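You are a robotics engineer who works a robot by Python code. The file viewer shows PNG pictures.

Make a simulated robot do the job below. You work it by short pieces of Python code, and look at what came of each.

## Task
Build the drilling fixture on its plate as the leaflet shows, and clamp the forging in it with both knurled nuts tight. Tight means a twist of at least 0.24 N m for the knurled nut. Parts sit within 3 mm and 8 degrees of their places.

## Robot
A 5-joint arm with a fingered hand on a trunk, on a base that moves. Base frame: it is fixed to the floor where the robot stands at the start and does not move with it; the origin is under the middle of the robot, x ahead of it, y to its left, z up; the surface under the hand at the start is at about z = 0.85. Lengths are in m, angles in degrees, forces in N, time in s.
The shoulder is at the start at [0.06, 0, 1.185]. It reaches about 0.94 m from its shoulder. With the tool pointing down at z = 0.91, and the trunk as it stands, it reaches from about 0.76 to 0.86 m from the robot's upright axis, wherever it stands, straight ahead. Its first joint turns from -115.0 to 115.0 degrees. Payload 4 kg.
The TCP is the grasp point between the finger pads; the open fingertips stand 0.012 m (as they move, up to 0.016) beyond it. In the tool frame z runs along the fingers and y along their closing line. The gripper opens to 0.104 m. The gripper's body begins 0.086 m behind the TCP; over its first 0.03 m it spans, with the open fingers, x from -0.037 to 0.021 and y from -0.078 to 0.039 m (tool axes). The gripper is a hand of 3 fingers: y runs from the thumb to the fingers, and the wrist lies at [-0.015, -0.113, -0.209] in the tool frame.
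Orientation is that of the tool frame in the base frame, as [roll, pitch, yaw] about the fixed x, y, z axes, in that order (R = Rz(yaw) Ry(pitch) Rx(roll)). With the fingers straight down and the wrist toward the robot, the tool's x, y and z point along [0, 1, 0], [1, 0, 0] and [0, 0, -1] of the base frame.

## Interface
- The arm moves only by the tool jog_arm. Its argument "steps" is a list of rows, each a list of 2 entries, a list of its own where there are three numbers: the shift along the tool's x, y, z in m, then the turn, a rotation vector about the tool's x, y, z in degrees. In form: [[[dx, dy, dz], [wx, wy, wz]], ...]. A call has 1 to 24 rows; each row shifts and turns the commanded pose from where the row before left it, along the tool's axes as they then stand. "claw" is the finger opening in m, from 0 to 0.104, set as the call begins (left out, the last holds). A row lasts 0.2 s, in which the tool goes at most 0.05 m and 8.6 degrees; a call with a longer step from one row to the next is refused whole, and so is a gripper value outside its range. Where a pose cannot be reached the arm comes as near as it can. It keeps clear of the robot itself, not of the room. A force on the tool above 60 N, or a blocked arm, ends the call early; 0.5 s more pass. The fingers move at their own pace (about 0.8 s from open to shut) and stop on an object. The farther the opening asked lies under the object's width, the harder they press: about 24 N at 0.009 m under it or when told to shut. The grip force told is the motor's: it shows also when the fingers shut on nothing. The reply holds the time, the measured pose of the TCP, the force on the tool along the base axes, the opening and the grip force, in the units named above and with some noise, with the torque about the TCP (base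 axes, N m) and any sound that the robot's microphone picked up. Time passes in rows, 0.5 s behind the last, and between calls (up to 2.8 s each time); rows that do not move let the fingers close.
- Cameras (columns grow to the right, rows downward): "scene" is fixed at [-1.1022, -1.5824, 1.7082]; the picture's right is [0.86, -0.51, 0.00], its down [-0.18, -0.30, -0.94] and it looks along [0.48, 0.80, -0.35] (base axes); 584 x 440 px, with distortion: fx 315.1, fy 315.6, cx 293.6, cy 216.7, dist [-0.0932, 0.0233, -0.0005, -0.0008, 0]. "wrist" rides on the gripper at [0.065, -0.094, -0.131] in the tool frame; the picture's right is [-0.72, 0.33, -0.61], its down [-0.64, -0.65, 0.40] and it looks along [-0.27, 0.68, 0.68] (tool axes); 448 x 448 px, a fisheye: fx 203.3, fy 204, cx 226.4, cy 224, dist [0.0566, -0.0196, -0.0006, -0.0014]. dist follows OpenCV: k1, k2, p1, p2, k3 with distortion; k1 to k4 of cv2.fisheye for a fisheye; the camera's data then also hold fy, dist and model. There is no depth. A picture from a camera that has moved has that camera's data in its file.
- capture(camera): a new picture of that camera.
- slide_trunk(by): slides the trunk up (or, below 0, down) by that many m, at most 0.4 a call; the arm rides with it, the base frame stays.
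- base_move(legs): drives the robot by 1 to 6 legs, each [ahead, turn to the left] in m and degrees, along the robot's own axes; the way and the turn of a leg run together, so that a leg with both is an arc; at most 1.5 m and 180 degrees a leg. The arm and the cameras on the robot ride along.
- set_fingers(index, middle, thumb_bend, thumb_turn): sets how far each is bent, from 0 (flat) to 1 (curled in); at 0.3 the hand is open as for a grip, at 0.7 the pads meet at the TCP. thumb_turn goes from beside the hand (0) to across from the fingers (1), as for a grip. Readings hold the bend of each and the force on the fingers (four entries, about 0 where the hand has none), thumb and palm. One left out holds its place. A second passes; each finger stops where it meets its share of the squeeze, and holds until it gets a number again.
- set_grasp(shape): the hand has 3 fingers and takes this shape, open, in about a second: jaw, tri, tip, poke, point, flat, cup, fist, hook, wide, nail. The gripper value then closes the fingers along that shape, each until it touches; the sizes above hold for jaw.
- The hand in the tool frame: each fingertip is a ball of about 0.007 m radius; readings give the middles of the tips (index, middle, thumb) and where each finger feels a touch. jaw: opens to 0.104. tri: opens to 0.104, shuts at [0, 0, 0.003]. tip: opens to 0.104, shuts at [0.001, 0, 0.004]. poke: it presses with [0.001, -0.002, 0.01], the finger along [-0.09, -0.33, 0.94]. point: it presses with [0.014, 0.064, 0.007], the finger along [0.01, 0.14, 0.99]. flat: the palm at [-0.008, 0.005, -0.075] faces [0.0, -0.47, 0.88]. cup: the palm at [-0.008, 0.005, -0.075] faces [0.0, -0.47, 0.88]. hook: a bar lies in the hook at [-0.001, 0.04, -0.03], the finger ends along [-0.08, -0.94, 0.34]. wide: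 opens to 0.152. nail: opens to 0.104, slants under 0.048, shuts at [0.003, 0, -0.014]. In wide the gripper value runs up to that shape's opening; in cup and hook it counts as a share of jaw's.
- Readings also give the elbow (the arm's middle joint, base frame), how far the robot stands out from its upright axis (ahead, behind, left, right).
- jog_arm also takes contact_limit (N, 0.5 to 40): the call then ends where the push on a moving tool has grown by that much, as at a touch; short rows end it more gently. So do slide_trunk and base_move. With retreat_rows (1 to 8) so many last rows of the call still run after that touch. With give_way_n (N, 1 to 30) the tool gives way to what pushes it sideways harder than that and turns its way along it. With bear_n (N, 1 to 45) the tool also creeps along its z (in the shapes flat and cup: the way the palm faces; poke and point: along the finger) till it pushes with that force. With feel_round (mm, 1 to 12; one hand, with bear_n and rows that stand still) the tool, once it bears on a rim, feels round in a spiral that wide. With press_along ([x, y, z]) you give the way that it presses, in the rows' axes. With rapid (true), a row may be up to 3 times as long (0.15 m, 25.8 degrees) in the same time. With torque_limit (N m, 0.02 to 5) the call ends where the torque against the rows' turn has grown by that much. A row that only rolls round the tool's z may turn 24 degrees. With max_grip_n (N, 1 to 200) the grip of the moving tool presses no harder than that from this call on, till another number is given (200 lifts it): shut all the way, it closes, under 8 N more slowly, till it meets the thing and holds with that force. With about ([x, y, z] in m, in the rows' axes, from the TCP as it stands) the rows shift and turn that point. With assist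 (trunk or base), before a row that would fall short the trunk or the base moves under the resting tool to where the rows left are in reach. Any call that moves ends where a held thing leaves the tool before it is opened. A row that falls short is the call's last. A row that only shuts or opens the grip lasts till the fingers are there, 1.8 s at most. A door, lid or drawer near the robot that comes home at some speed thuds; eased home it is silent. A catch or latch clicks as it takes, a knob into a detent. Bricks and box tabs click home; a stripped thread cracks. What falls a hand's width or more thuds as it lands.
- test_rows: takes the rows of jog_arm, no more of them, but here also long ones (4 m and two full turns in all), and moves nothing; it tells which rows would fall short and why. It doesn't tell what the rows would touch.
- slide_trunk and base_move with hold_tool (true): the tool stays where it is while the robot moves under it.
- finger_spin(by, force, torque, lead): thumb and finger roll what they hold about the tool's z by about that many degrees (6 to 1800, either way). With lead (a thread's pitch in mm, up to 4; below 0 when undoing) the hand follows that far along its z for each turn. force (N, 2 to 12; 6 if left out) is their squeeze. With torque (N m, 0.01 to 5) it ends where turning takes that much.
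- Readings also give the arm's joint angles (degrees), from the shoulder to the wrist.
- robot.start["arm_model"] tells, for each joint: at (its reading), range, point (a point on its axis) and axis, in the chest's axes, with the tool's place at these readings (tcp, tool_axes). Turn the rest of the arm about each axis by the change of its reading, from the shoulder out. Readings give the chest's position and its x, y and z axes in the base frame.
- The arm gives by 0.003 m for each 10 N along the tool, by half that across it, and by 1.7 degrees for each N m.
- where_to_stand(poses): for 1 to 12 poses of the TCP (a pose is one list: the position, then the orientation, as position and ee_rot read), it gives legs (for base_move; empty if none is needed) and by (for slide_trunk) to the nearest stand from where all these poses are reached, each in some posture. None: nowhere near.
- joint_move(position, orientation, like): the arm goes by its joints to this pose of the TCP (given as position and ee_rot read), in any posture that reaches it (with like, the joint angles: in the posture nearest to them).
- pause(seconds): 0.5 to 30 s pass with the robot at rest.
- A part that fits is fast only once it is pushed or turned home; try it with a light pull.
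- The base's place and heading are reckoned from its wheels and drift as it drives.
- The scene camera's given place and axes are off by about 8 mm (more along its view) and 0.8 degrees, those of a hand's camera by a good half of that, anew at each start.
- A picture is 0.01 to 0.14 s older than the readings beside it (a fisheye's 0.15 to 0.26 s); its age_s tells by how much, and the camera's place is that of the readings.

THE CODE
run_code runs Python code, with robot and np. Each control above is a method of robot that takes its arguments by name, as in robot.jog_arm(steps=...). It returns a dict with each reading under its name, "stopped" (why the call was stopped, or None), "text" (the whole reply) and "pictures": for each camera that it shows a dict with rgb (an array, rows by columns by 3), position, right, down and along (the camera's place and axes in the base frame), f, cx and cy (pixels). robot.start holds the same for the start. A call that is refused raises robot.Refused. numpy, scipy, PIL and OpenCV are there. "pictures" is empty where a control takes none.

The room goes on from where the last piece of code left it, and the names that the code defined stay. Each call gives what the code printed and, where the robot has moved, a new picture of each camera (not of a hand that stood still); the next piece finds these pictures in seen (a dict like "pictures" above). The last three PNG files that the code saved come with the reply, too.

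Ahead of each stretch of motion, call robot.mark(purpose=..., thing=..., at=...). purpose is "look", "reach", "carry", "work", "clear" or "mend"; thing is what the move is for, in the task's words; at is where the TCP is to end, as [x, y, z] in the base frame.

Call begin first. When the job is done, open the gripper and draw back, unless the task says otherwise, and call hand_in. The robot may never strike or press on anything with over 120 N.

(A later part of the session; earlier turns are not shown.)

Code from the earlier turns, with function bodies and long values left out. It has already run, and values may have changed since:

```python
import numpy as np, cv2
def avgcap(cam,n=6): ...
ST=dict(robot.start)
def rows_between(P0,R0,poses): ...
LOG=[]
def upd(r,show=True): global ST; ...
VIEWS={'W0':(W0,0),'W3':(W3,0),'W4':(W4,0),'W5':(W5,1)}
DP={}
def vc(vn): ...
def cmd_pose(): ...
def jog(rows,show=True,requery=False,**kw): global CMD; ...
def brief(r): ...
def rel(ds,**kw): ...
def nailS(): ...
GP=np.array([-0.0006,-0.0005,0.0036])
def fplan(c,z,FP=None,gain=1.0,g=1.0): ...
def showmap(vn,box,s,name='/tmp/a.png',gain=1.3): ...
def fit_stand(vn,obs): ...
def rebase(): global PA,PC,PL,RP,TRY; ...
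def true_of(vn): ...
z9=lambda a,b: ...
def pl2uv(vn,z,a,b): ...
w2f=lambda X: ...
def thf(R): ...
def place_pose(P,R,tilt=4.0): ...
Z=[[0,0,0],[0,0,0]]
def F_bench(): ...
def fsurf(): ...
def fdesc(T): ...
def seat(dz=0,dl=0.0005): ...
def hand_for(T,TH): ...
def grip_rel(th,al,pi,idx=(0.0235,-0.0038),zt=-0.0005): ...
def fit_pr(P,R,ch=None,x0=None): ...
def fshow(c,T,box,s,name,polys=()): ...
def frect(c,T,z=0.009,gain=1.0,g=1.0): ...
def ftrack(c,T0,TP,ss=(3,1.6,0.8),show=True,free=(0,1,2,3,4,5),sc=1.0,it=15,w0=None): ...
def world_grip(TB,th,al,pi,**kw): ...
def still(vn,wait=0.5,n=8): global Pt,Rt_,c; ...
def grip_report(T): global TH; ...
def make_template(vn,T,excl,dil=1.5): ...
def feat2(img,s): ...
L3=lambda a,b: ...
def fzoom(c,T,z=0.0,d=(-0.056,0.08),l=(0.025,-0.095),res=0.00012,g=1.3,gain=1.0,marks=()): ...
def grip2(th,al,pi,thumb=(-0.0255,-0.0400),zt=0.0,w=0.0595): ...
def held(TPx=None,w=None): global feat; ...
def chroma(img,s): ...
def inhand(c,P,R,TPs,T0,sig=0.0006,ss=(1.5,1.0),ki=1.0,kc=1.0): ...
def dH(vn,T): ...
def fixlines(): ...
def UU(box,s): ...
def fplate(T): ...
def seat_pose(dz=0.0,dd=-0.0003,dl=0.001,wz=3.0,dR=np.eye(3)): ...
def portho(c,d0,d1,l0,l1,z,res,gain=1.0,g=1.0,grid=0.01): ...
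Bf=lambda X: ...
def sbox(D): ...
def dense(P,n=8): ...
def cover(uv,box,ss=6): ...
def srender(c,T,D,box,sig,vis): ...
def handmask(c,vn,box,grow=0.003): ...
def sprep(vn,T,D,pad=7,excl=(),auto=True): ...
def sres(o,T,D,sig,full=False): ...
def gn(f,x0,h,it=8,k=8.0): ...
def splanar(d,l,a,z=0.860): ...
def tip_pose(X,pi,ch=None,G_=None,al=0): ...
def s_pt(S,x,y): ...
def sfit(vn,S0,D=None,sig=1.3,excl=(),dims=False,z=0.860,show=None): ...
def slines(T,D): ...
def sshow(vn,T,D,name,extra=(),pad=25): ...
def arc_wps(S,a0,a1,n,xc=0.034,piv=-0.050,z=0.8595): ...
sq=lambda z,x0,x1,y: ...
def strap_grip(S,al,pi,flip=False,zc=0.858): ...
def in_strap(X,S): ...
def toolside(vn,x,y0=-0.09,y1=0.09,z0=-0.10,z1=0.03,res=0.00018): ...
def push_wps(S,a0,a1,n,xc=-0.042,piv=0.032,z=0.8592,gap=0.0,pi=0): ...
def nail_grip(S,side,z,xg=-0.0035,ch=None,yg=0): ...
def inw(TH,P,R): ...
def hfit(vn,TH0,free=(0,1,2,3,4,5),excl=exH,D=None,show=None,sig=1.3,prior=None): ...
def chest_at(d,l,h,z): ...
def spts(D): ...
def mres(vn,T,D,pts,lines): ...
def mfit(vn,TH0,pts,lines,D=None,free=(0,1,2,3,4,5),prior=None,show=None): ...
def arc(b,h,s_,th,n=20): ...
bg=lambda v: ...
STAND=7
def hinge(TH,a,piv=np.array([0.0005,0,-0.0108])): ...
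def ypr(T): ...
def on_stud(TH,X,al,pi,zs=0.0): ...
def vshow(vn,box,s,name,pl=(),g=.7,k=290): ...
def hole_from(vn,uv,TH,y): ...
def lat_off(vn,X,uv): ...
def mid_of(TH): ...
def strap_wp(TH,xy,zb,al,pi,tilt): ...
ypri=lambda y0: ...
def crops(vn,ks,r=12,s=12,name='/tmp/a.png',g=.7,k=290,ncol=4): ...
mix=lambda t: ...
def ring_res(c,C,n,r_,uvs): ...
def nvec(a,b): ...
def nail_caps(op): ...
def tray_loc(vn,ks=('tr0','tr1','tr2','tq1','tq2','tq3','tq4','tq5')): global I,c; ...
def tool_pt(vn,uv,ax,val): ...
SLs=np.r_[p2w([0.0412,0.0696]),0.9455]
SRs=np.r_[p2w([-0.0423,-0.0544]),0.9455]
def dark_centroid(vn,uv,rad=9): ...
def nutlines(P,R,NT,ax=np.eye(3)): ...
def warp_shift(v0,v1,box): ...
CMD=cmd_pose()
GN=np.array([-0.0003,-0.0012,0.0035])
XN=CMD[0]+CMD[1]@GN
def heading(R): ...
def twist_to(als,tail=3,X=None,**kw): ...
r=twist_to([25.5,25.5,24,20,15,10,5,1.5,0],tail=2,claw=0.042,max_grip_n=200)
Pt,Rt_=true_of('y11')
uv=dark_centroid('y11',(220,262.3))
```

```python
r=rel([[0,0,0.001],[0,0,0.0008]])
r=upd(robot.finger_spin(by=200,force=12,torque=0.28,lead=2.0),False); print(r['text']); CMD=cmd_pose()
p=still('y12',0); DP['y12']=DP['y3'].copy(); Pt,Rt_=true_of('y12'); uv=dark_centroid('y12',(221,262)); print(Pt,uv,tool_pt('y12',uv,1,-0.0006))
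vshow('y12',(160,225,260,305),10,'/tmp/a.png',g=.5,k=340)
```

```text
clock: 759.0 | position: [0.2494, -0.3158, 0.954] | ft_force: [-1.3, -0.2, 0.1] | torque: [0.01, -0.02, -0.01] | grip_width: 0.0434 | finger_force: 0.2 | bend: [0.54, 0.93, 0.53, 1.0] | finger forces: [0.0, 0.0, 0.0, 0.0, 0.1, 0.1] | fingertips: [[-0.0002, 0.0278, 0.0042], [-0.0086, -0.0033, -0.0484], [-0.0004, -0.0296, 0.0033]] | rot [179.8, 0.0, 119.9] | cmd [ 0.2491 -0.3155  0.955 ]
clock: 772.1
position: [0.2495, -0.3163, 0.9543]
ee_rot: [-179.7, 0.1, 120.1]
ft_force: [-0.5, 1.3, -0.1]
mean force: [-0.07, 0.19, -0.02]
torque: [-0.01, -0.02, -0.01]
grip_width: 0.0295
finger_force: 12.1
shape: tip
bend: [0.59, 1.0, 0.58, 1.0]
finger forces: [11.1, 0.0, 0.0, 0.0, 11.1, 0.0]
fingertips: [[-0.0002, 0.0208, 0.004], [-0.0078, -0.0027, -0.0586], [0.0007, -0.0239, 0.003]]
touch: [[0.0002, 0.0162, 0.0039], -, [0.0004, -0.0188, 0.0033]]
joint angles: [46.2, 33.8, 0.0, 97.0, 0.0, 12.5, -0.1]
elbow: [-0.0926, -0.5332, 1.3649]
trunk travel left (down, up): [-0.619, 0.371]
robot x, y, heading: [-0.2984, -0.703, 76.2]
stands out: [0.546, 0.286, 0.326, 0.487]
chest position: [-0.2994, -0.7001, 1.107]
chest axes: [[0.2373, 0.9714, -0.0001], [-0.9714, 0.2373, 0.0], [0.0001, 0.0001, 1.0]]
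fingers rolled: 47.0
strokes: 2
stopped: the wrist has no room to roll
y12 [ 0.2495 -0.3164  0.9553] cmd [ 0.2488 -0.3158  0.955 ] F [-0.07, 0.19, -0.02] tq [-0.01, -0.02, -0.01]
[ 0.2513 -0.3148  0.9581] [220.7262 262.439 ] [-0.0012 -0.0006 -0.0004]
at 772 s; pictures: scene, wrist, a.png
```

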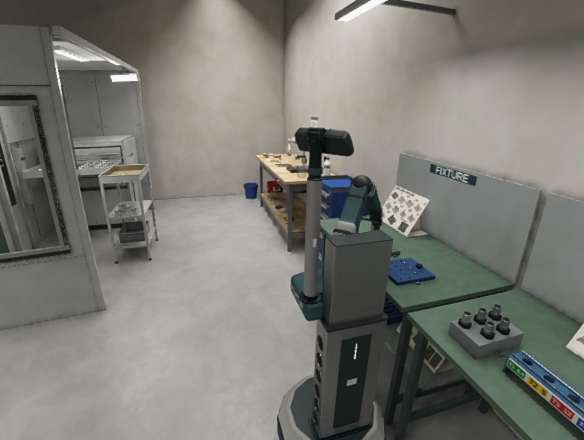

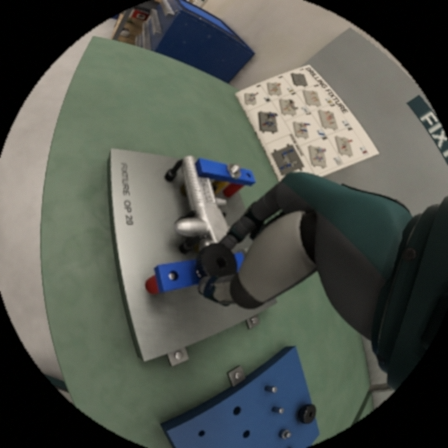

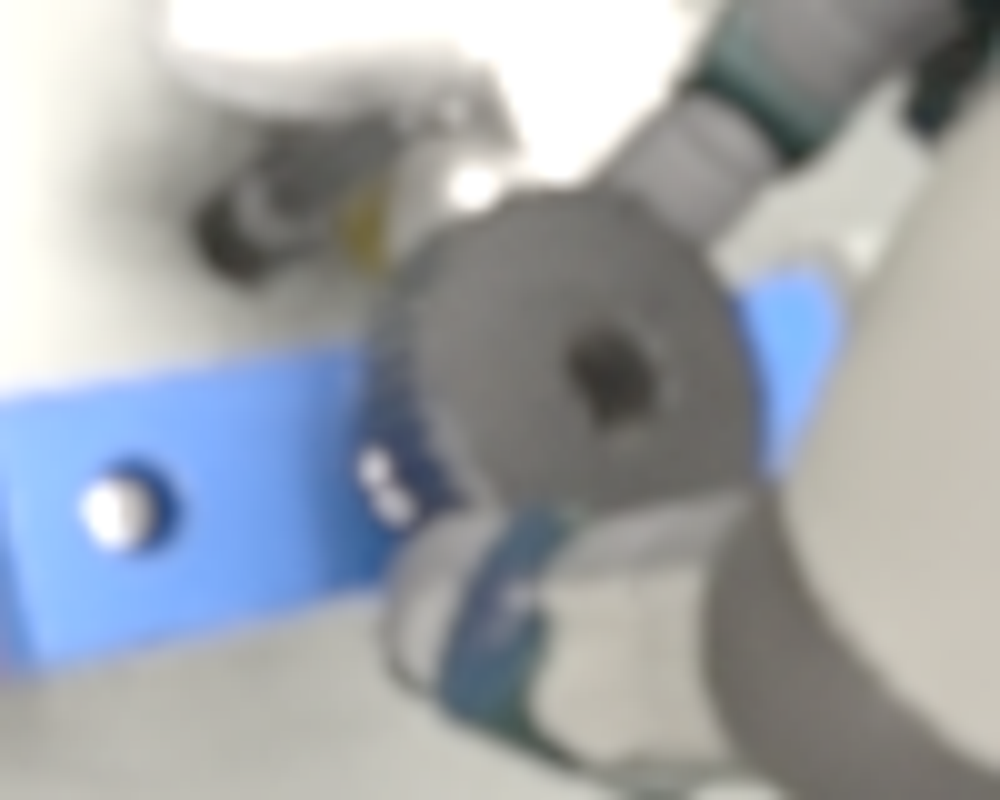

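```python
prev=None
for L in LOG:
    if 'bend' in L and L.get('shape') not in('tip','nail'):
        key=(L.get('shape'),tuple(np.round(L['bend'],2)))
        if key!=prev: print(L['clock'],L.get('shape'),L['bend'],L['fingertips'],L['finger_force'],L['finger forces'])
        prev=key
print(robot.start['text'][:3000])
```

```text
053, 0.0136, 0.0035], [-0.0108, 0.0119, 0.0043], [-0.0008, -0.0135, 0.0027]] 11.9 [7.0, 5.7, 0.1, 0.0, 11.0, 0.1]
64.3 jaw [0.62, 0.63, 0.62, 1.0] [[0.0064, 0.0181, 0.003], [-0.0106, 0.0166, 0.0043], [0.0003, -0.0184, 0.0028]] 0.0 [0.1, 0.1, 0.1, 0.1, 0.1, 0.1]
66.5 jaw [0.62, 0.61, 0.61, 1.0] [[0.0064, 0.0181, 0.003], [-0.0112, 0.018, 0.0041], [0.0, -0.0194, 0.0028]] 0.1 [0.1, 0.1, 0.0, 0.1, 0.0, 0.0]
384.1 jaw [0.32, 0.33, 0.3, 0.97] [[0.0062, 0.0542, 0.0044], [-0.0108, 0.0554, 0.0036], [0.0, -0.0595, 0.0019]] 0.0 [0.0, 0.0, 0.0, 0.0, 0.1, 0.0]
388.5 jaw [0.32, 0.3, 0.33, 0.97] [[0.0062, 0.0542, 0.0044], [-0.011, 0.0583, 0.0036], [0.0, -0.0595, 0.0019]] 0.0 [0.0, 0.1, 0.0, 0.1, 0.0, 0.0]
391.1 jaw [0.38, 0.41, 0.41, 0.99] [[0.0055, 0.0457, 0.0063], [-0.0116, 0.0443, 0.0039], [-0.0003, -0.0372, 0.0039]] 0.0 [0.0, 0.1, 0.1, 0.1, 0.0, 0.0]
391.6 jaw [0.37, 0.37, 0.37, 0.98] [[0.0057, 0.0491, 0.0043], [-0.0111, 0.0502, 0.0041], [-0.0007, -0.0502, 0.0028]] 0.1 [0.0, 0.0, 0.1, 0.0, 0.0, 0.0]
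393.2 jaw [0.46, 0.46, 0.46, 0.99] [[0.0058, 0.0384, 0.0041], [-0.0111, 0.0383, 0.0037], [-0.0002, -0.0384, 0.0023]] 0.1 [0.0, 0.0, 0.1, 0.1, 0.0, 0.1]
397.1 jaw [0.56, 0.58, 0.55, 1.0] [[0.0074, 0.0254, 0.0032], [-0.0119, 0.0222, 0.0039], [0.0017, -0.0294, 0.0026]] 16.6 [13.1, 13.3, 0.0, 0.0, 22.6, 0.0]
398.4 jaw [0.47, 0.48, 0.48, 1.0] [[0.0052, 0.0371, 0.0041], [-0.0115, 0.0364, 0.0045], [0.0, -0.0384, 0.0029]] 0.1 [0.0, 0.1, 0.1, 0.1, 0.1, 0.0]
399.7 jaw [0.48, 0.48, 0.48, 1.0] [[0.0064, 0.0361, 0.0039], [-0.0115, 0.0364, 0.0045], [0.0, -0.0384, 0.0029]] 0.0 [0.1, 0.0, 0.1, 0.1, 0.0, 0.0]
402.6 jaw [0.46, 0.46, 0.47, 0.99] [[0.0063, 0.0381, 0.0042], [-0.011, 0.039, 0.0039], [0.0006, -0.0388, 0.0031]] 0.0 [0.0, 0.0, 0.0, 0.1, 0.0, 0.0]
409.7 jaw [0.49, 0.64, 0.55, 1.0] [[0.008, 0.0344, 0.0042], [-0.0123, 0.015, 0.002], [0.0003, -0.0299, 0.0028]] 23.6 [19.4, 7.9, 0.1, 0.0, 20.5, 0.0]
412.4 jaw [0.49, 0.63, 0.55, 1.0] [[0.0077, 0.0345, 0.0044], [-0.0109, 0.0171, 0.003], [0.0011, -0.03, 0.003]] 23.9 [21.5, 7.8, 0.0, 0.1, 19.9, 0.1]
415.5 jaw [0.66, 0.71, 0.68, 1.0] [[0.006, 0.0123, 0.0039], [-0.0109, 0.0037, 0.0038], [-0.0004, -0.0094, 0.0014]] 0.1 [0.0, 0.0, 0.0, 0.0, 0.1, 0.1]
416.1 jaw [0.7, 0.71, 0.7, 1.0] [[0.0061, 0.0067, 0.0038], [-0.0111, 0.0029, 0.0038], [0.0001, -0.0065, 0.004]] 12.0 [0.0, 0.0, 0.0, 0.1, 0.0, 0.0]
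417.8 jaw [0.7, 0.72, 0.7, 1.0] [[0.0054, 0.0064, 0.0036], [-0.0099, 0.0012, 0.0028], [-0.0006, 0.0001, 0.0018]] 24.1 [0.1, 0.0, 0.0, 0.1, 0.0, 0.0]
420.5 jaw [0.44, 0.44, 0.44, 0.99] [[0.006, 0.0405, 0.0039], [-0.011, 0.041, 0.0047], [-0.0002, -0.042, 0.0029]] 0.0 [0.0, 0.0, 0.1, 0.0, 0.0, 0.0]
426.2 jaw [0.52, 0.58, 0.55, 1.0] [[0.0071, 0.0305, 0.0039], [-0.0117, 0.0234, 0.004], [0.0, -0.0286, 0.0021]] 24.0 [13.4, 9.6, 0.0, 0.0, 23.9, 0.0]
428.5 jaw [0.52, 0.57, 0.55, 1.0] [[0.0073, 0.0293, 0.0035], [-0.0117, 0.0234, 0.004], [0.0, -0.0286, 0.0021]] 24.6 [13.6, 10.9, 0.0, 0.0, 23.8, 0.1]
447.6 jaw [0.53, 0.57, 0.55, 1.0] [[0.0062, 0.0304, 0.0039], [-0.0117, 0.0234, 0.004], [0.0, -0.0286, 0.0021]] 24.1 [18.9, 15.9, 0.0, 0.0, 29.4, 0.0]
451.7 jaw [0.5, 0.5, 0.5, 1.0] [[0.006, 0.0331, 0.0038], [-0.0108, 0.0323, 0.004], [0.0002, -0.0323, 0.0026]] 0.0 [0.0, 0.0, 0.1, 0.1, 8.2, 0.0]
453.2 jaw [0.5, 0.5, 0.47, 1.0] [[0.006, 0.0331, 0.0038], [-0.0108, 0.0323, 0.004], [-0.0001, -0.0348, 0.0039]] 0.0 [0.0, 0.1, 0.0, 0.0, 0.2, 0.0]
454.5 jaw [0.5, 0.5, 0.5, 1.0] [[0.006, 0.0331, 0.0038], [-0.0108, 0.0323, 0.004], [-0.0006, -0.0334, 0.0023]] 0.1 [0.1, 0.1, 0.0, 0.0, 0.0, 0.0]
459.4 fingers [0.36, 0.3, 0.18, 0.76] [[0.0065, 0.0509, 0.0052], [-0.0111, 0.0595, 0.0037], [0.0375, -0.0734, -0.0091]] 0.0 [0.0, 0.0, 0.1, 0.0, 0.1, 0.0]
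460.4 fingers [0.3, 0.3, 0.01, 0.5] [[0.0055, 0.0582, 0.003], [-0.0111, 0.0595, 0.0037], [0.0713, -0.07, -0.0287]] 0.1 [0.0, 0.0, 0.0, 0.0, 0.0, 0.0]
463.4 fingers [0.3, 0.3, 0.16, 0.0] [[0.0055, 0.0582, 0.003], [-0.0111, 0.0595, 0.0037], [0.1084, -0.0409, -0.0865]] 0.0 [0.0, 0.0, 0.1, 0.0, 0.0, 0.0]
463.9 fingers [0.3, 0.3, 0.15, 0.0] [[0.0055, 0.0582, 0.003], [-0.0111, 0.0595, 0.0037], [0.1084, -0.0409, -0.0865]] 0.1 [0.0, 0.1, 0.0, 0.0, 0.0, 0.0]
465.7 fingers [0.3, 0.29, 0.13, 0.0] [[0.0055, 0.0582, 0.003], [-0.0112, 0.0597, 0.004], [0.1081, -0.0418, -0.0875]] 4.8 [0.0, 10.3, 0.0, 0.0, 0.0, 0.0]
468.7 fingers [0.3, 0.3, 0.11, 0.0] [[0.0061, 0.0595, 0.003], [-0.0107, 0.0589, 0.004], [0.1081, -0.042, -0.0883]] 0.0 [0.1, 0.0, 0.0, 0.0, 0.0, 0.1]
471.7 fingers [0.3, 0.3, 0.1, 0.0] [[0.0061, 0.0595, 0.003], [-0.0107, 0.0589, 0.004], [0.1074, -0.0429, -0.0882]] 0.0 [0.0, 0.1, 0.0, 0.1, 0.0, 0.0]
477.2 fingers [0.3, 0.31, 0.1, 0.0] [[0.0061, 0.0595, 0.003], [-0.0134, 0.0593, 0.002], [0.1074, -0.0429, -0.0882]] 0.1 [0.1, 0.0, 0.0, 0.0, 0.0, 0.1]
477.7 fingers [0.3, 0.3, 0.1, 0.0] [[0.0061, 0.0595, 0.003], [-0.0098, 0.0593, 0.0041], [0.1074, -0.0429, -0.0882]] 0.1 [0.1, 0.0, 0.1, 0.1, 0.0, 0.0]
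478.8 fingers [0.3, 0.31, 0.09, 0.0] [[0.0061, 0.0595, 0.003], [-0.0107, 0.0585, 0.0032], [0.1074, -0.0429, -0.0882]] 0.1 [0.0, 0.4, 0.1, 0.0, 0.1, 0.0]
481.9 fingers [0.3, 0.3, 0.09, 0.01] [[0.0061, 0.0595, 0.003], [-0.0117, 0.0588, 0.0038], [0.1074, -0.0429, -0.0882]] 0.1 [0.1, 0.1, 0.0, 0.0, 0.0, 0.0]
485.0 fingers [0.3, 0.31, 0.09, 0.01] [[0.0061, 0.0595, 0.003], [-0.0121, 0.0575, 0.0039], [0.1074, -0.0429, -0.0882]] 1.2 [0.1, 2.3, 0.0, 0.0, 0.1, 0.1]
485.5 fingers [0.3, 0.3, 0.09, 0.01] [[0.0061, 0.0595, 0.003], [-0.0097, 0.059, 0.0042], [0.1074, -0.0429, -0.0882]] 0.7 [0.0, 2.2, 0.0, 0.1, 0.1, 0.0]
491.5 fingers [0.3, 0.3, 0.08, 0.01] [[0.0061, 0.0595, 0.003], [-0.011, 0.0594, 0.004], [0.1074, -0.0429, -0.0882]] 0.0 [0.1, 0.0, 0.1, 0.0, 0.0, 0.1]
492.4 wide [0.15, 0.16, 0.0, 0.96] [[0.0061, 0.0805, -0.0121], [-0.0113, 0.082, -0.0116], [0.0098, -0.0839, -0.0128]] 0.1 [0.0, 0.0, 0.1, 0.1, 0.0, 0.0]
496.1 wide [0.14, 0.16, 0.0, 1.0] [[0.0061, 0.0815, -0.0156], [-0.0107, 0.0829, -0.0128], [0.0002, -0.0828, -0.015]] 0.0 [0.0, 0.0, 0.0, 0.0, 0.0, 0.0]
500.2 wide [0.29, 0.27, 0.14, 0.97] [[0.0062, 0.0631, 0.0007], [-0.0107, 0.0644, 0.0008], [-0.0005, -0.0649, -0.0013]] 0.1 [0.1, 0.0, 0.0, 0.0, 0.0, 0.1]
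502.4 wide [0.29, 0.29, 0.34, 0.97] [[0.0057, 0.0601, 0.0019], [-0.0113, 0.0612, 0.0026], [0.0, -0.0617, 0.0011]] 0.1 [0.0, 0.1, 0.1, 0.0, 0.0, 0.0]
506.4 wide [0.33, 0.36, 0.33, 0.98] [[0.0061, 0.0564, 0.0047], [-0.0121, 0.0507, 0.0043], [0.0001, -0.0536, 0.0034]] 14.2 [13.0, 3.5, 0.1, 0.1, 13.9, 0.1]
508.2 wide [0.42, 0.4, 0.41, 0.99] [[0.0057, 0.0426, 0.0041], [-0.0107, 0.0459, 0.0042], [0.0009, -0.0382, 0.0043]] 12.3 [0.0, 0.1, 0.0, 0.0, 0.0, 0.0]
508.8 wide [0.37, 0.38, 0.36, 0.99] [[0.0058, 0.0489, 0.0041], [-0.0112, 0.0489, 0.0041], [0.0003, -0.0485, 0.0037]] 0.0 [0.0, 0.0, 0.1, 0.0, 0.0, 0.0]
510.1 wide [0.46, 0.52, 0.42, 0.99] [[0.0065, 0.0383, 0.0044], [-0.0112, 0.0302, 0.004], [0.0008, -0.0419, 0.0045]] 0.0 [0.1, 0.0, 0.1, 0.0, 0.0, 0.0]
511.8 wide [0.69, 0.71, 0.62, 1.0] [[0.0059, 0.0071, 0.004], [-0.0114, 0.003, 0.0039], [-0.0003, -0.0194, 0.003]] 0.0 [0.1, 0.1, 0.1, 0.0, 0.1, 0.0]
514.9 wide [0.7, 0.71, 0.7, 1.0] [[0.0063, 0.003, 0.0043], [-0.0118, 0.0023, 0.0031], [0.0002, -0.0068, 0.0027]] 6.3 [0.0, 0.1, 0.0, 0.0, 0.0, 0.0]
519.0 wide [0.59, 0.59, 0.58, 1.0] [[0.0061, 0.0218, 0.0036], [-0.0112, 0.0222, 0.0036], [-0.0004, -0.0228, 0.0033]] 0.1 [0.1, 0.0, 0.1, 0.0, 0.1, 0.1]
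clock: 0.0
position: [0.3888, -0.2007, 1.2017]
ee_rot: [-179.9, -0.3, 55.8]
ft_force: [0.2, 0.7, -0.2]
torque: [-0.01, -0.02, 0.0]
grip_width: 0.1036
finger_force: 0.0
shape: jaw
bend: [0.3, 0.3, 0.3, 0.97]
finger forces: [0.0, 0.1, 0.1, 0.1, 0.0, 0.0]
fingertips: [[0.0059, 0.0578, 0.0037], [-0.0106, 0.0596, 0.004], [0.0, -0.0589, 0.0016]]
joint angles: [33.7, -17.8, 0.0, 131.3, 0.0, 29.5, 0.5]
elbow: [0.0056, 0.039, 1.5207]
trunk travel left (down, up): [-0.698, 0.292]
robot x, y, heading: [0.0022, -0.0002, -0.0]
stands out: [0.452, 0.286, 0.326, 0.326]
chest position: [0.0009, 0.0003, 1.1852]
chest axes: [[1.0, 0.0, 0.0], [0.0, 1.0, -0.0001], [0.0, 0.0001, 1.0]]
at 772 s; pictures: none, as the robot has not moved
```

```python
dd=CMD[1]@[-0.0088,0,0]; dd[2]=-0.0008
r=rel([[0,0,0],dd*.3,dd*.45,dd*.25],claw=0.046,max_grip_n=22)
r=upd(robot.set_fingers(thumb_turn=0.91),False); brief(r)
p=still('y13',0); DP['y13']=DP['y3'].copy(); Pt,Rt_=true_of('y13')
vshow('y13',(160,215,260,305),10,'/tmp/a.png',g=.5,k=340)
```

```text
clock: 773.9 | position: [0.2527, -0.3236, 0.9536] | ft_force: [0.3, 0.2, 0.1] | torque: [0.02, -0.02, 0.02] | grip_width: 0.0459 | finger_force: 0.1 | bend: [0.52, 0.93, 0.52, 1.0] | finger forces: [0.0, 0.0, 0.1, 0.0, 0.0, 0.0] | fingertips: [[-0.0001, 0.0297, 0.0041], [-0.0083, -0.0036, -0.0484], [0.0004, -0.0322, 0.0033]] | rot [-179.9, 0.1, 119.5] | cmd [ 0.2532 -0.3235  0.9542]
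clock: 774.8 | position: [0.2526, -0.3235, 0.9536] | ft_force: [0.5, -0.7, -0.8] | mean force: [0.08, -0.22, 0.03] | torque: [0.0, -0.01, 0.04] | grip_width: 0.0489 | finger_force: 0.1 | bend: [0.52, 0.93, 0.52, 0.93] | finger forces: [0.0, 0.1, 0.1, 0.0, 0.1, 0.0] | fingertips: [[-0.0001, 0.0297, 0.0041], [-0.0083, -0.0036, -0.0484], [0.0117, -0.0327, 0.003]] | rot [-179.9, 0.1, 119.5] | cmd [ 0.2532 -0.3235  0.9542]
y13 [ 0.2518 -0.3234  0.9537] cmd [ 0.2532 -0.3235  0.9542] F [0.08, -0.22, 0.03] tq [0.0, -0.01, 0.04]
at 775 s; pictures: scene, wrist, a.png
```

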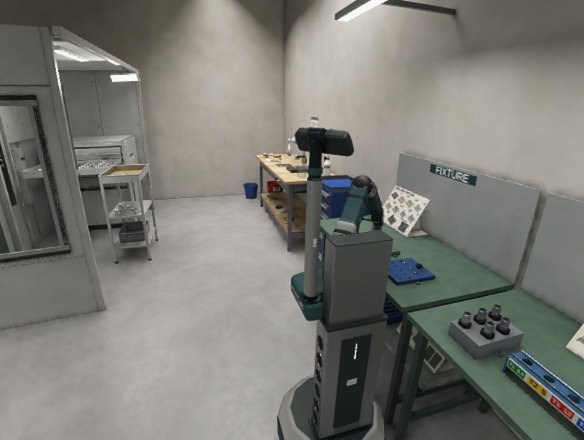

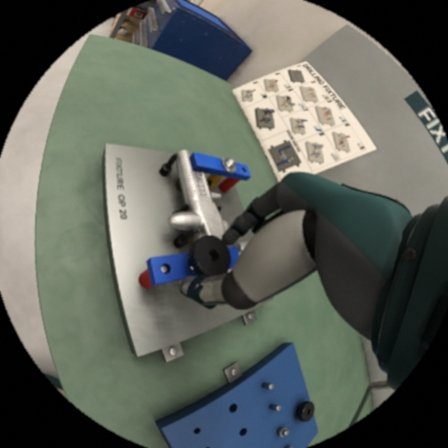

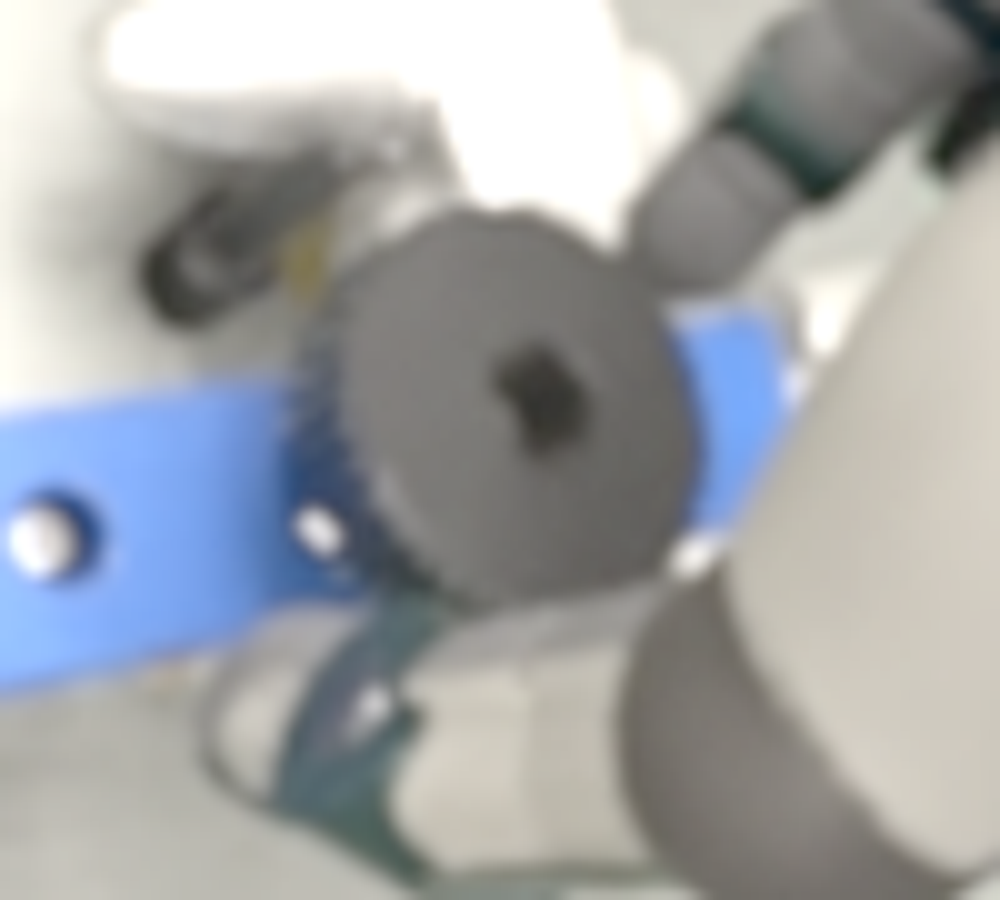

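```python
print(ST['text'])
p=avgcap('wrist',8); VIEWS['z0']=(p,STAND); DP['z0']=np.zeros(6); c=vc('z0')
print(true_of('z0'),CMD)
uv=dark_centroid('z0',(213.9,254.4)); print(uv, tool_pt('z0',uv,1,-0.0006))
vshow('z0',(130,170,330,370),5,'/tmp/a.png')
print(XN,GN,GP,SLs,SRs)
print(robot.start['arm_model'])
for i,l in enumerate(LOG[-25:]):
    print(i, str(l)[:400])
```

```text
s was asked; the commanded pose now lies on the row's line, as far along as the tool got", 'text': "clock: 663.3\nposition: [0.247, -0.3138, 0.9597]\nee_rot: [179.9, 0.0, 120.1]\nft_force: [1.3, -0.6, 1.3]\ntorque: [0.0, -0.03, -0.03]\ngrip_width: 0.0294\nfinger_force: 8.3\nshape: tip\nbend: [0.59, 1.0, 0.57, 1.0]\nfinger for
6 {'stopped': None, 'text': 'clock: 663.9\nposition: [0.247, -0.3138, 0.9597]\nee_rot: [179.9, 0.0, 120.1]\nft_force: [1.2, -0.1, -0.2]\nmean force: [1.61, -0.32, 0.49]\ntorque: [0.01, -0.03, -0.04]\ngrip_width: 0.0294\nfinger_force: 7.9\nshape: tip\nbend: [0.58, 1.0, 0.57, 1.0]\nfinger forces: [8.0, 0.0, 0.0, 0.0, 6.6, 0.1]\nfingertips: [[-0.0001, 0.0208, 0.0039], [-0.0082, -0.0036, -0.0585], [0.00
7 {'stopped': None, 'text': "clock: 664.5\nposition: [0.2471, -0.3141, 0.9597]\nee_rot: [180.0, 0.1, 120.1]\nft_force: [0.5, 1.1, 0.1]\nmean force: [1.09, 1.93, 0.44]\ntorque: [0.01, -0.03, -0.04]\ngrip_width: 0.0296\nfinger_force: 8.3\nshape: tip\nbend: [0.58, 1.0, 0.57, 1.0]\nfinger forces: [7.7, 0.0, 0.0, 0.1, 6.9, 0.1]\nfingertips: [[-0.0001, 0.0208, 0.0039], [-0.0082, -0.0036, -0.0585], [0.0004
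8 {'stopped': None, 'text': 'clock: 677.2\nposition: [0.2487, -0.3153, 0.9594]\nee_rot: [180.0, 0.1, 120.1]\nft_force: [0.5, -0.2, -0.1]\ntorque: [0.0, 0.0, -0.05]\ngrip_width: 0.0343\nfinger_force: 0.1\nshape: tip\nbend: [0.57, 0.96, 0.59, 1.0]\nfinger forces: [0.0, 0.0, 0.1, 0.0, 0.1, 0.1]\nfingertips: [[0.0091, 0.0243, 0.0045], [-0.009, -0.0025, -0.0512], [-0.0103, -0.0254, 0.0027]]\njoint angles
9 {'stopped': None, 'text': "clock: 678.1\nposition: [0.2482, -0.3155, 0.9589]\nee_rot: [180.0, 0.1, 120.1]\nft_force: [0.4, -0.4, 0.2]\ntorque: [-0.01, 0.02, 0.0]\ngrip_width: 0.0382\nfinger_force: 0.1\nshape: tip\nbend: [0.54, 0.93, 0.55, 1.0]\nfinger forces: [0.0, 0.1, 0.0, 0.0, 0.0, 0.1]\nfingertips: [[-0.0002, 0.0266, 0.0035], [-0.0088, -0.0034, -0.0469], [-0.0001, -0.0271, 0.0027]]\njoint angl
10 {'stopped': None, 'text': 'clock: 716.1\nposition: [0.2495, -0.3158, 0.9577]\nee_rot: [180.0, 0.1, 120.1]\nft_force: [-0.8, 0.2, -0.3]\nmean force: [0.36, 0.3, 0.0]\ntorque: [0.02, -0.01, 0.0]\ngrip_width: 0.0391\nfinger_force: 0.1\nshape: tip\nbend: [0.55, 0.95, 0.56, 1.0]\nfinger forces: [0.0, 0.1, 0.0, 0.0, 0.0, 0.0]\nfingertips: [[0.0064, 0.0261, 0.0037], [-0.0093, -0.0034, -0.0518], [-0.006, 
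11 {'stopped': None, 'text': "clock: 716.6\nposition: [0.2479, -0.3161, 0.9543]\nee_rot: [180.0, 0.1, 120.1]\nft_force: [-0.2, 0.6, -0.1]\ntorque: [0.0, 0.01, -0.01]\ngrip_width: 0.039\nfinger_force: 0.1\nshape: tip\nbend: [0.54, 0.93, 0.54, 1.0]\nfinger forces: [0.0, 0.1, 0.0, 0.0, 0.1, 0.0]\nfingertips: [[0.0002, 0.0264, 0.004], [-0.009, -0.0037, -0.0471], [-0.0007, -0.0265, 0.0027]]\njoint angles:
12 {'stopped': 'the twist at the wrist rose to the torque asked for', 'text': 'clock: 733.3\nposition: [0.2485, -0.3165, 0.9542]\nee_rot: [179.9, 0.1, 120.0]\nft_force: [0.0, 0.1, 0.6]\nmean force: [0.22, -0.05, 0.03]\ntorque: [0.01, 0.03, -0.03]\ngrip_width: 0.0382\nfinger_force: 0.0\nshape: tip\nbend: [0.54, 0.95, 0.53, 1.0]\nfinger forces: [0.1, 0.0, 0.0, 0.0, 0.0, 0.0]\nfingertips: [[-0.0001, 0.0
13 {'stopped': 'the wrist has no room to roll', 'text': 'clock: 746.1\nposition: [0.2487, -0.3153, 0.9539]\nee_rot: [180.0, 0.0, 120.1]\nft_force: [0.1, -0.2, 0.2]\nmean force: [0.63, 0.31, -0.02]\ntorque: [-0.02, 0.03, 0.04]\ngrip_width: 0.0304\nfinger_force: 9.3\nshape: tip\nbend: [0.59, 1.0, 0.58, 1.0]\nfinger forces: [8.3, 0.0, 0.0, 0.1, 7.8, 0.0]\nfingertips: [[-0.0002, 0.0208, 0.0042], [-0.0086
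14 {'stopped': None, 'text': "clock: 747.7\nposition: [0.2481, -0.3152, 0.9548]\nee_rot: [179.9, 0.1, 120.2]\nft_force: [2.2, 3.6, -0.8]\nmean force: [0.88, 1.28, 0.12]\ntorque: [0.07, -0.07, 0.14]\ngrip_width: 0.0258\nfinger_force: 20.1\nshape: tip\nbend: [0.59, 1.0, 0.58, 1.0]\nfinger forces: [21.3, 0.0, 0.0, 0.0, 18.1, 0.0]\nfingertips: [[-0.0006, 0.0206, 0.0045], [-0.0091, -0.0015, -0.0596], [-0.
15 {'stopped': None, 'text': "clock: 749.3\nposition: [0.2492, -0.3185, 0.955]\nee_rot: [180.0, -7.4, 109.5]\nft_force: [0.9, -2.0, 0.7]\nmean force: [1.27, -2.33, 0.52]\ntorque: [-0.03, -0.03, 0.01]\ngrip_width: 0.0266\nfinger_force: 19.8\nshape: tip\nbend: [0.59, 1.0, 0.58, 1.0]\nfinger forces: [19.2, 0.0, 0.0, 0.0, 19.5, 0.0]\nfingertips: [[0.0016, 0.0197, 0.0039], [-0.0091, -0.0015, -0.0596], [-0
16 {'stopped': None, 'text': "clock: 752.8\nposition: [0.2496, -0.3147, 0.9525]\nee_rot: [179.7, -25.5, 88.9]\nft_force: [1.7, 7.0, 1.0]\ntorque: [0.02, -0.14, 0.15]\ngrip_width: 0.0266\nfinger_force: 20.2\nshape: tip\nbend: [0.61, 1.0, 0.59, 0.97]\nfinger forces: [19.7, 0.1, 0.0, 0.0, 16.6, 0.0]\nfingertips: [[0.0034, 0.0193, 0.0038], [-0.0091, -0.0015, -0.0596], [0.0077, -0.0218, 0.0036]]\ntouch: [
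17 {'stopped': None, 'text': 'clock: 753.3\nposition: [0.2498, -0.3147, 0.9527]\nee_rot: [179.7, -25.5, 88.9]\nft_force: [2.2, 9.2, 1.6]\nmean force: [1.69, 7.3, 0.35]\ntorque: [0.0, -0.09, 0.1]\ngrip_width: 0.0261\nfinger_force: 20.4\nshape: tip\nbend: [0.61, 1.0, 0.59, 0.97]\nfinger forces: [18.8, 0.0, 0.0, 0.0, 16.6, 0.0]\nfingertips: [[0.0034, 0.0193, 0.0038], [-0.0091, -0.0015, -0.0596], [0.0077
18 {'stopped': None, 'text': 'clock: 753.8\nposition: [0.2498, -0.3146, 0.9529]\nee_rot: [179.6, -25.5, 88.8]\nft_force: [1.8, 8.8, 0.8]\nmean force: [1.57, 8.84, 0.76]\ntorque: [0.02, -0.05, 0.11]\ngrip_width: 0.0254\nfinger_force: 19.4\nshape: tip\nbend: [0.61, 1.0, 0.6, 0.98]\nfinger forces: [18.9, 0.1, 0.0, 0.0, 17.2, 0.1]\nfingertips: [[0.0034, 0.0193, 0.0038], [-0.0091, -0.0015, -0.0596], [0.00
19 {'stopped': None, 'text': 'clock: 754.3\nposition: [0.2497, -0.3144, 0.9529]\nee_rot: [179.7, -25.5, 88.8]\nft_force: [0.9, 10.2, 0.7]\nmean force: [1.1, 9.46, 0.82]\ntorque: [0.01, -0.05, 0.05]\ngrip_width: 0.0255\nfinger_force: 20.2\nshape: tip\nbend: [0.61, 1.0, 0.59, 0.98]\nfinger forces: [18.9, 0.1, 0.1, 0.0, 18.4, 0.0]\nfingertips: [[0.0034, 0.0193, 0.0038], [-0.0091, -0.0015, -0.0596], [0.0
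20 {'stopped': None, 'text': "clock: 758.4\nposition: [0.2493, -0.3149, 0.9521]\nee_rot: [179.8, 0.0, 119.9]\nft_force: [-0.3, -0.6, 0.5]\nmean force: [-0.11, 0.04, -0.01]\ntorque: [-0.03, -0.02, -0.01]\ngrip_width: 0.0434\nfinger_force: 0.1\nshape: tip\nbend: [0.54, 0.93, 0.53, 1.0]\nfinger forces: [0.1, 0.0, 0.1, 0.1, 0.0, 0.0]\nfingertips: [[-0.0002, 0.0278, 0.0042], [-0.0086, -0.0033, -0.0484], [
21 {'stopped': None, 'text': "clock: 759.0\nposition: [0.2494, -0.3158, 0.954]\nee_rot: [179.8, 0.0, 119.9]\nft_force: [-1.3, -0.2, 0.1]\ntorque: [0.01, -0.02, -0.01]\ngrip_width: 0.0434\nfinger_force: 0.2\nshape: tip\nbend: [0.54, 0.93, 0.53, 1.0]\nfinger forces: [0.0, 0.0, 0.0, 0.0, 0.1, 0.1]\nfingertips: [[-0.0002, 0.0278, 0.0042], [-0.0086, -0.0033, -0.0484], [-0.0004, -0.0296, 0.0033]]\njoint an
22 {'stopped': 'the wrist has no room to roll', 'text': 'clock: 772.1\nposition: [0.2495, -0.3163, 0.9543]\nee_rot: [-179.7, 0.1, 120.1]\nft_force: [-0.5, 1.3, -0.1]\nmean force: [-0.07, 0.19, -0.02]\ntorque: [-0.01, -0.02, -0.01]\ngrip_width: 0.0295\nfinger_force: 12.1\nshape: tip\nbend: [0.59, 1.0, 0.58, 1.0]\nfinger forces: [11.1, 0.0, 0.0, 0.0, 11.1, 0.0]\nfingertips: [[-0.0002, 0.0208, 0.004], [
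23 {'stopped': None, 'text': "clock: 773.9\nposition: [0.2527, -0.3236, 0.9536]\nee_rot: [-179.9, 0.1, 119.5]\nft_force: [0.3, 0.2, 0.1]\ntorque: [0.02, -0.02, 0.02]\ngrip_width: 0.0459\nfinger_force: 0.1\nshape: tip\nbend: [0.52, 0.93, 0.52, 1.0]\nfinger forces: [0.0, 0.0, 0.1, 0.0, 0.0, 0.0]\nfingertips: [[-0.0001, 0.0297, 0.0041], [-0.0083, -0.0036, -0.0484], [0.0004, -0.0322, 0.0033]]\njoint angl
24 {'stopped': None, 'text': 'clock: 774.8\nposition: [0.2526, -0.3235, 0.9536]\nee_rot: [-179.9, 0.1, 119.5]\nft_force: [0.5, -0.7, -0.8]\nmean force: [0.08, -0.22, 0.03]\ntorque: [0.0, -0.01, 0.04]\ngrip_width: 0.0489\nfinger_force: 0.1\nshape: fingers\nbend: [0.52, 0.93, 0.52, 0.93]\nfinger forces: [0.0, 0.1, 0.1, 0.0, 0.1, 0.0]\nfingertips: [[-0.0001, 0.0297, 0.0041], [-0.0083, -0.0036, -0.0484],
at 775 s; pictures: a.png
```

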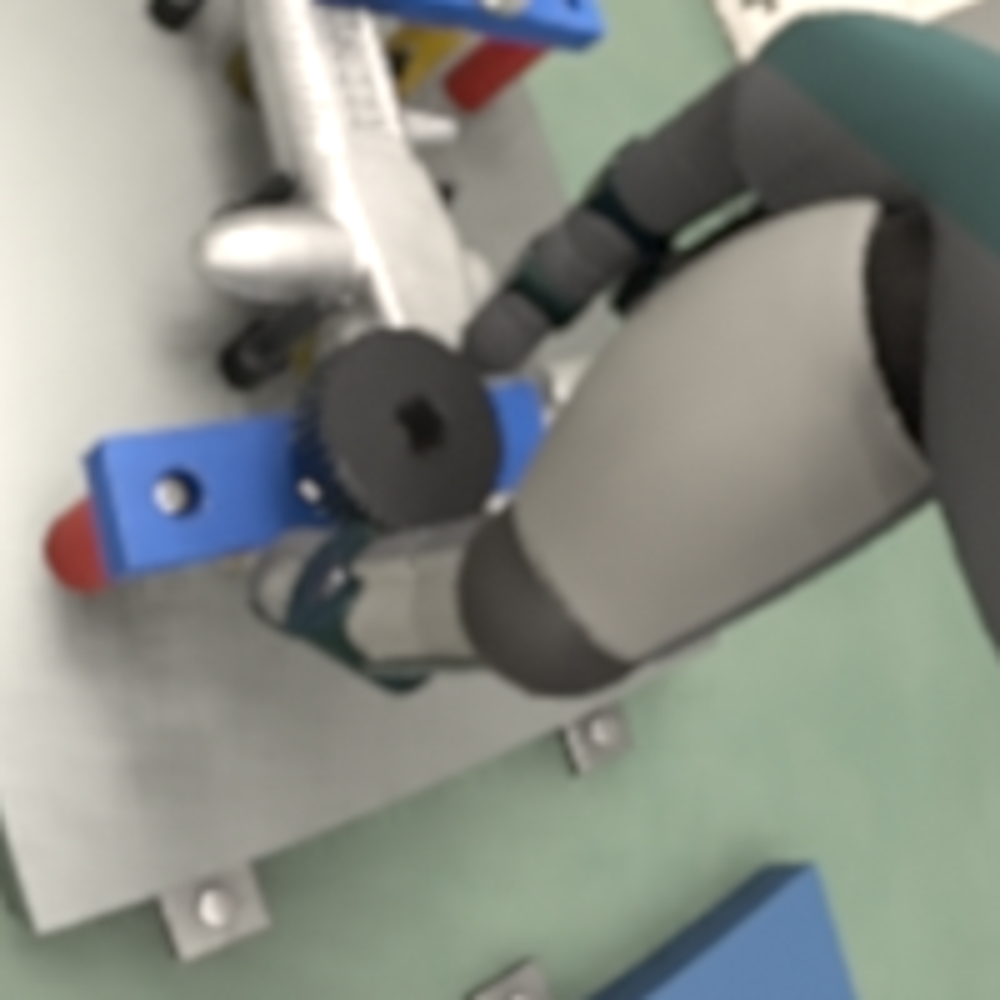

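```python
print(ST['text'][:1500])
print(true_of('z0'),CMD)
uv=dark_centroid('z0',(213.9,254.4)); print(uv, tool_pt('z0',uv,1,-0.0006), tool_pt('z0',uv,2,-0.0015))
print(XN,GN,GP,SLs,SRs)
P,R=true_of('z0')
NT=tool_pt('z0',uv,1,-0.0006)
vshow('z0',(170,215,270,315),10,'/tmp/a.png',nutlines(P,R,NT))
```

```text
clock: 774.8
position: [0.2526, -0.3235, 0.9536]
ee_rot: [-179.9, 0.1, 119.5]
ft_force: [0.5, -0.7, -0.8]
mean force: [0.08, -0.22, 0.03]
torque: [0.0, -0.01, 0.04]
grip_width: 0.0489
finger_force: 0.1
shape: fingers
bend: [0.52, 0.93, 0.52, 0.93]
finger forces: [0.0, 0.1, 0.1, 0.0, 0.1, 0.0]
fingertips: [[-0.0001, 0.0297, 0.0041], [-0.0083, -0.0036, -0.0484], [0.0117, -0.0327, 0.003]]
joint angles: [47.0, 33.7, 0.0, 97.2, 0.0, 12.3, -0.4]
elbow: [-0.0929, -0.5376, 1.3707]
trunk travel left (down, up): [-0.619, 0.371]
robot x, y, heading: [-0.2984, -0.703, 76.2]
stands out: [0.541, 0.286, 0.326, 0.492]
chest position: [-0.2994, -0.7001, 1.107]
chest axes: [[0.2373, 0.9714, 0.0], [-0.9714, 0.2373, 0.0], [0.0001, 0.0, 1.0]]
(array([ 0.2518, -0.3234,  0.9537]), array([[-0.4942,  0.8694, -0.0036],
       [ 0.8694,  0.4941, -0.008 ],
       [-0.0052, -0.0071, -1.    ]])) (array([ 0.2532, -0.3235,  0.9542]), array([[-0.489 ,  0.8723, -0.0002],
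       [ 0.8723,  0.489 , -0.0009],
       [-0.0007, -0.0006, -1.    ]]))
[214.1873 254.9838] [ 0.0081 -0.0006 -0.0029] [ 0.0075  0.0004 -0.0015]
[ 0.2482 -0.3164  0.9497] [-0.0003 -0.0012  0.0035] [-0.0006 -0.0005  0.0036] [ 0.363  -0.2166  0.9455] [ 0.2518 -0.3166  0.9455]
at 775 s; pictures: a.png
```

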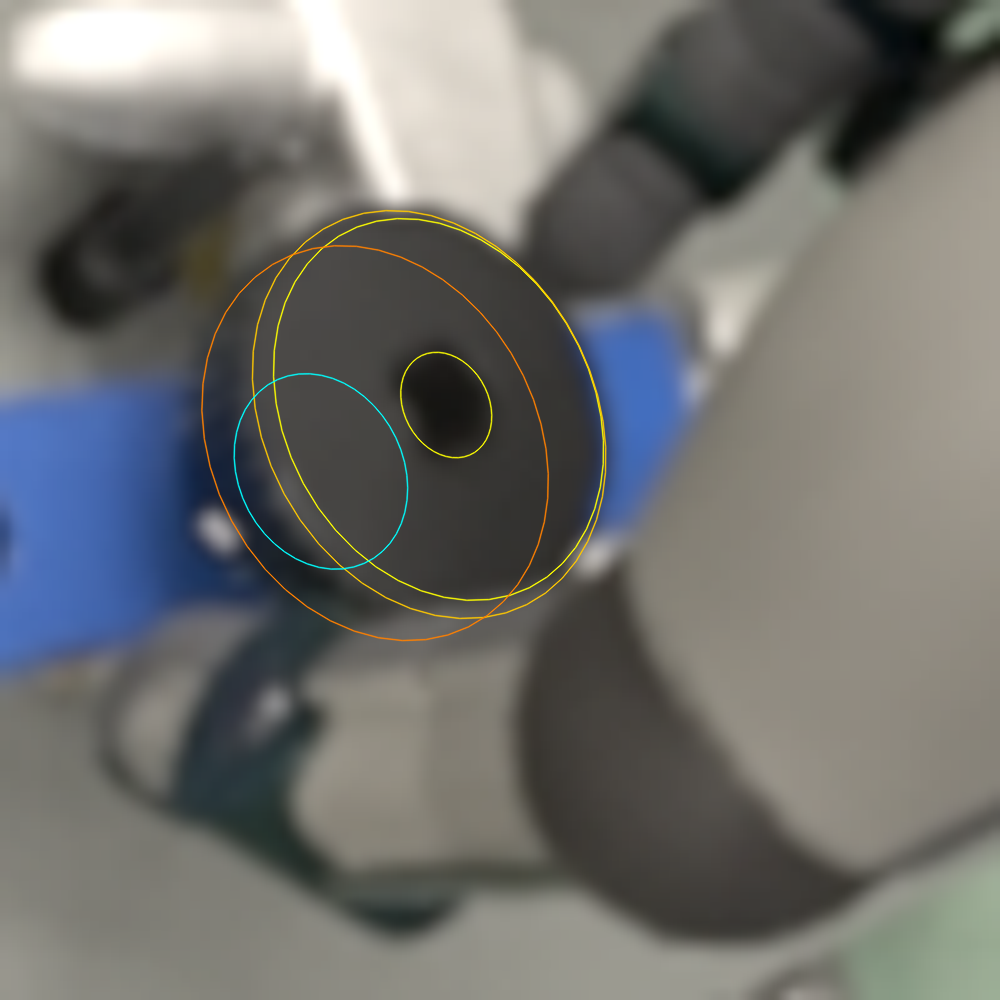

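```python
def rep(r,lab=''):
    print(lab,'t',r['clock'],'pos',r['position'],'tq',r['torque'],'F',r.get('mean force',r['ft_force']),'grip',r['finger_force'],r['finger forces'],'bend',r['bend'],'tips',r['fingertips'][0],r['fingertips'][2],'touch',r.get('touch'),r['stopped'],[l for l in r['text'].split('\n') if 'sound' in l or 'heard' in l])
robot.mark(purpose='work',thing='knurled nut',at=[0.2526,-0.3235,0.954])
r=upd(robot.set_fingers(index=0.7,thumb_bend=0.7,thumb_turn=0.89),False); rep(r)
for i in range(3):
    r=upd(robot.pause(seconds=0.5),False); rep(r)
p=avgcap('wrist',8); VIEWS['z1']=(p,STAND); DP['z1']=np.zeros(6)
vshow('z1',(150,195,290,335),7,'/tmp/a.png')
```

```text
t 776.4 pos [0.2506, -0.3247, 0.9539] tq [0.0, 0.02, 0.1] F [-3.77, -3.23, 1.86] grip 10.3 [6.4, 0.0, 0.0, 0.0, 13.9, 0.0] bend [0.53, 0.93, 0.7, 0.92] tips [0.0116, 0.0235, 0.0087] [0.0163, -0.0182, 0.0055] touch [[0.0094, 0.0203, 0.0079], None, [0.0137, -0.0141, 0.0056]] None []
 t 776.9 pos [0.2506, -0.3246, 0.9538] tq [-0.02, 0.04, 0.06] F [-6.25, -5.29, 2.66] grip 9.9 [6.5, 0.0, 0.0, 0.1, 14.0, 0.0] bend [0.53, 0.93, 0.7, 0.92] tips [0.0116, 0.0235, 0.0087] [0.0163, -0.0182, 0.0055] touch [[0.0101, 0.0206, 0.0086], None, [0.0145, -0.0131, 0.0061]] None []
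 t 777.4 pos [0.2506, -0.3246, 0.9538] tq [0.03, 0.05, 0.08] F [-6.57, -5.34, 2.77] grip 10.4 [6.4, 0.0, 0.0, 0.0, 13.8, 0.0] bend [0.53, 0.93, 0.7, 0.92] tips [0.0116, 0.0235, 0.0087] [0.0163, -0.0182, 0.0055] touch [[0.0105, 0.0201, 0.0084], None, [0.0139, -0.0139, 0.0061]] None []
 t 777.9 pos [0.2506, -0.3246, 0.9539] tq [-0.03, 0.03, 0.08] F [-6.1, -5.44, 2.61] grip 10.5 [6.5, 0.0, 0.0, 0.0, 13.9, 0.0] bend [0.53, 0.93, 0.7, 0.92] tips [0.0116, 0.0235, 0.0087] [0.0163, -0.0182, 0.0055] touch [[0.0103, 0.0206, 0.0082], None, [0.0142, -0.0141, 0.005]] None []
at 778 s; pictures: scene, wrist, a.png
```

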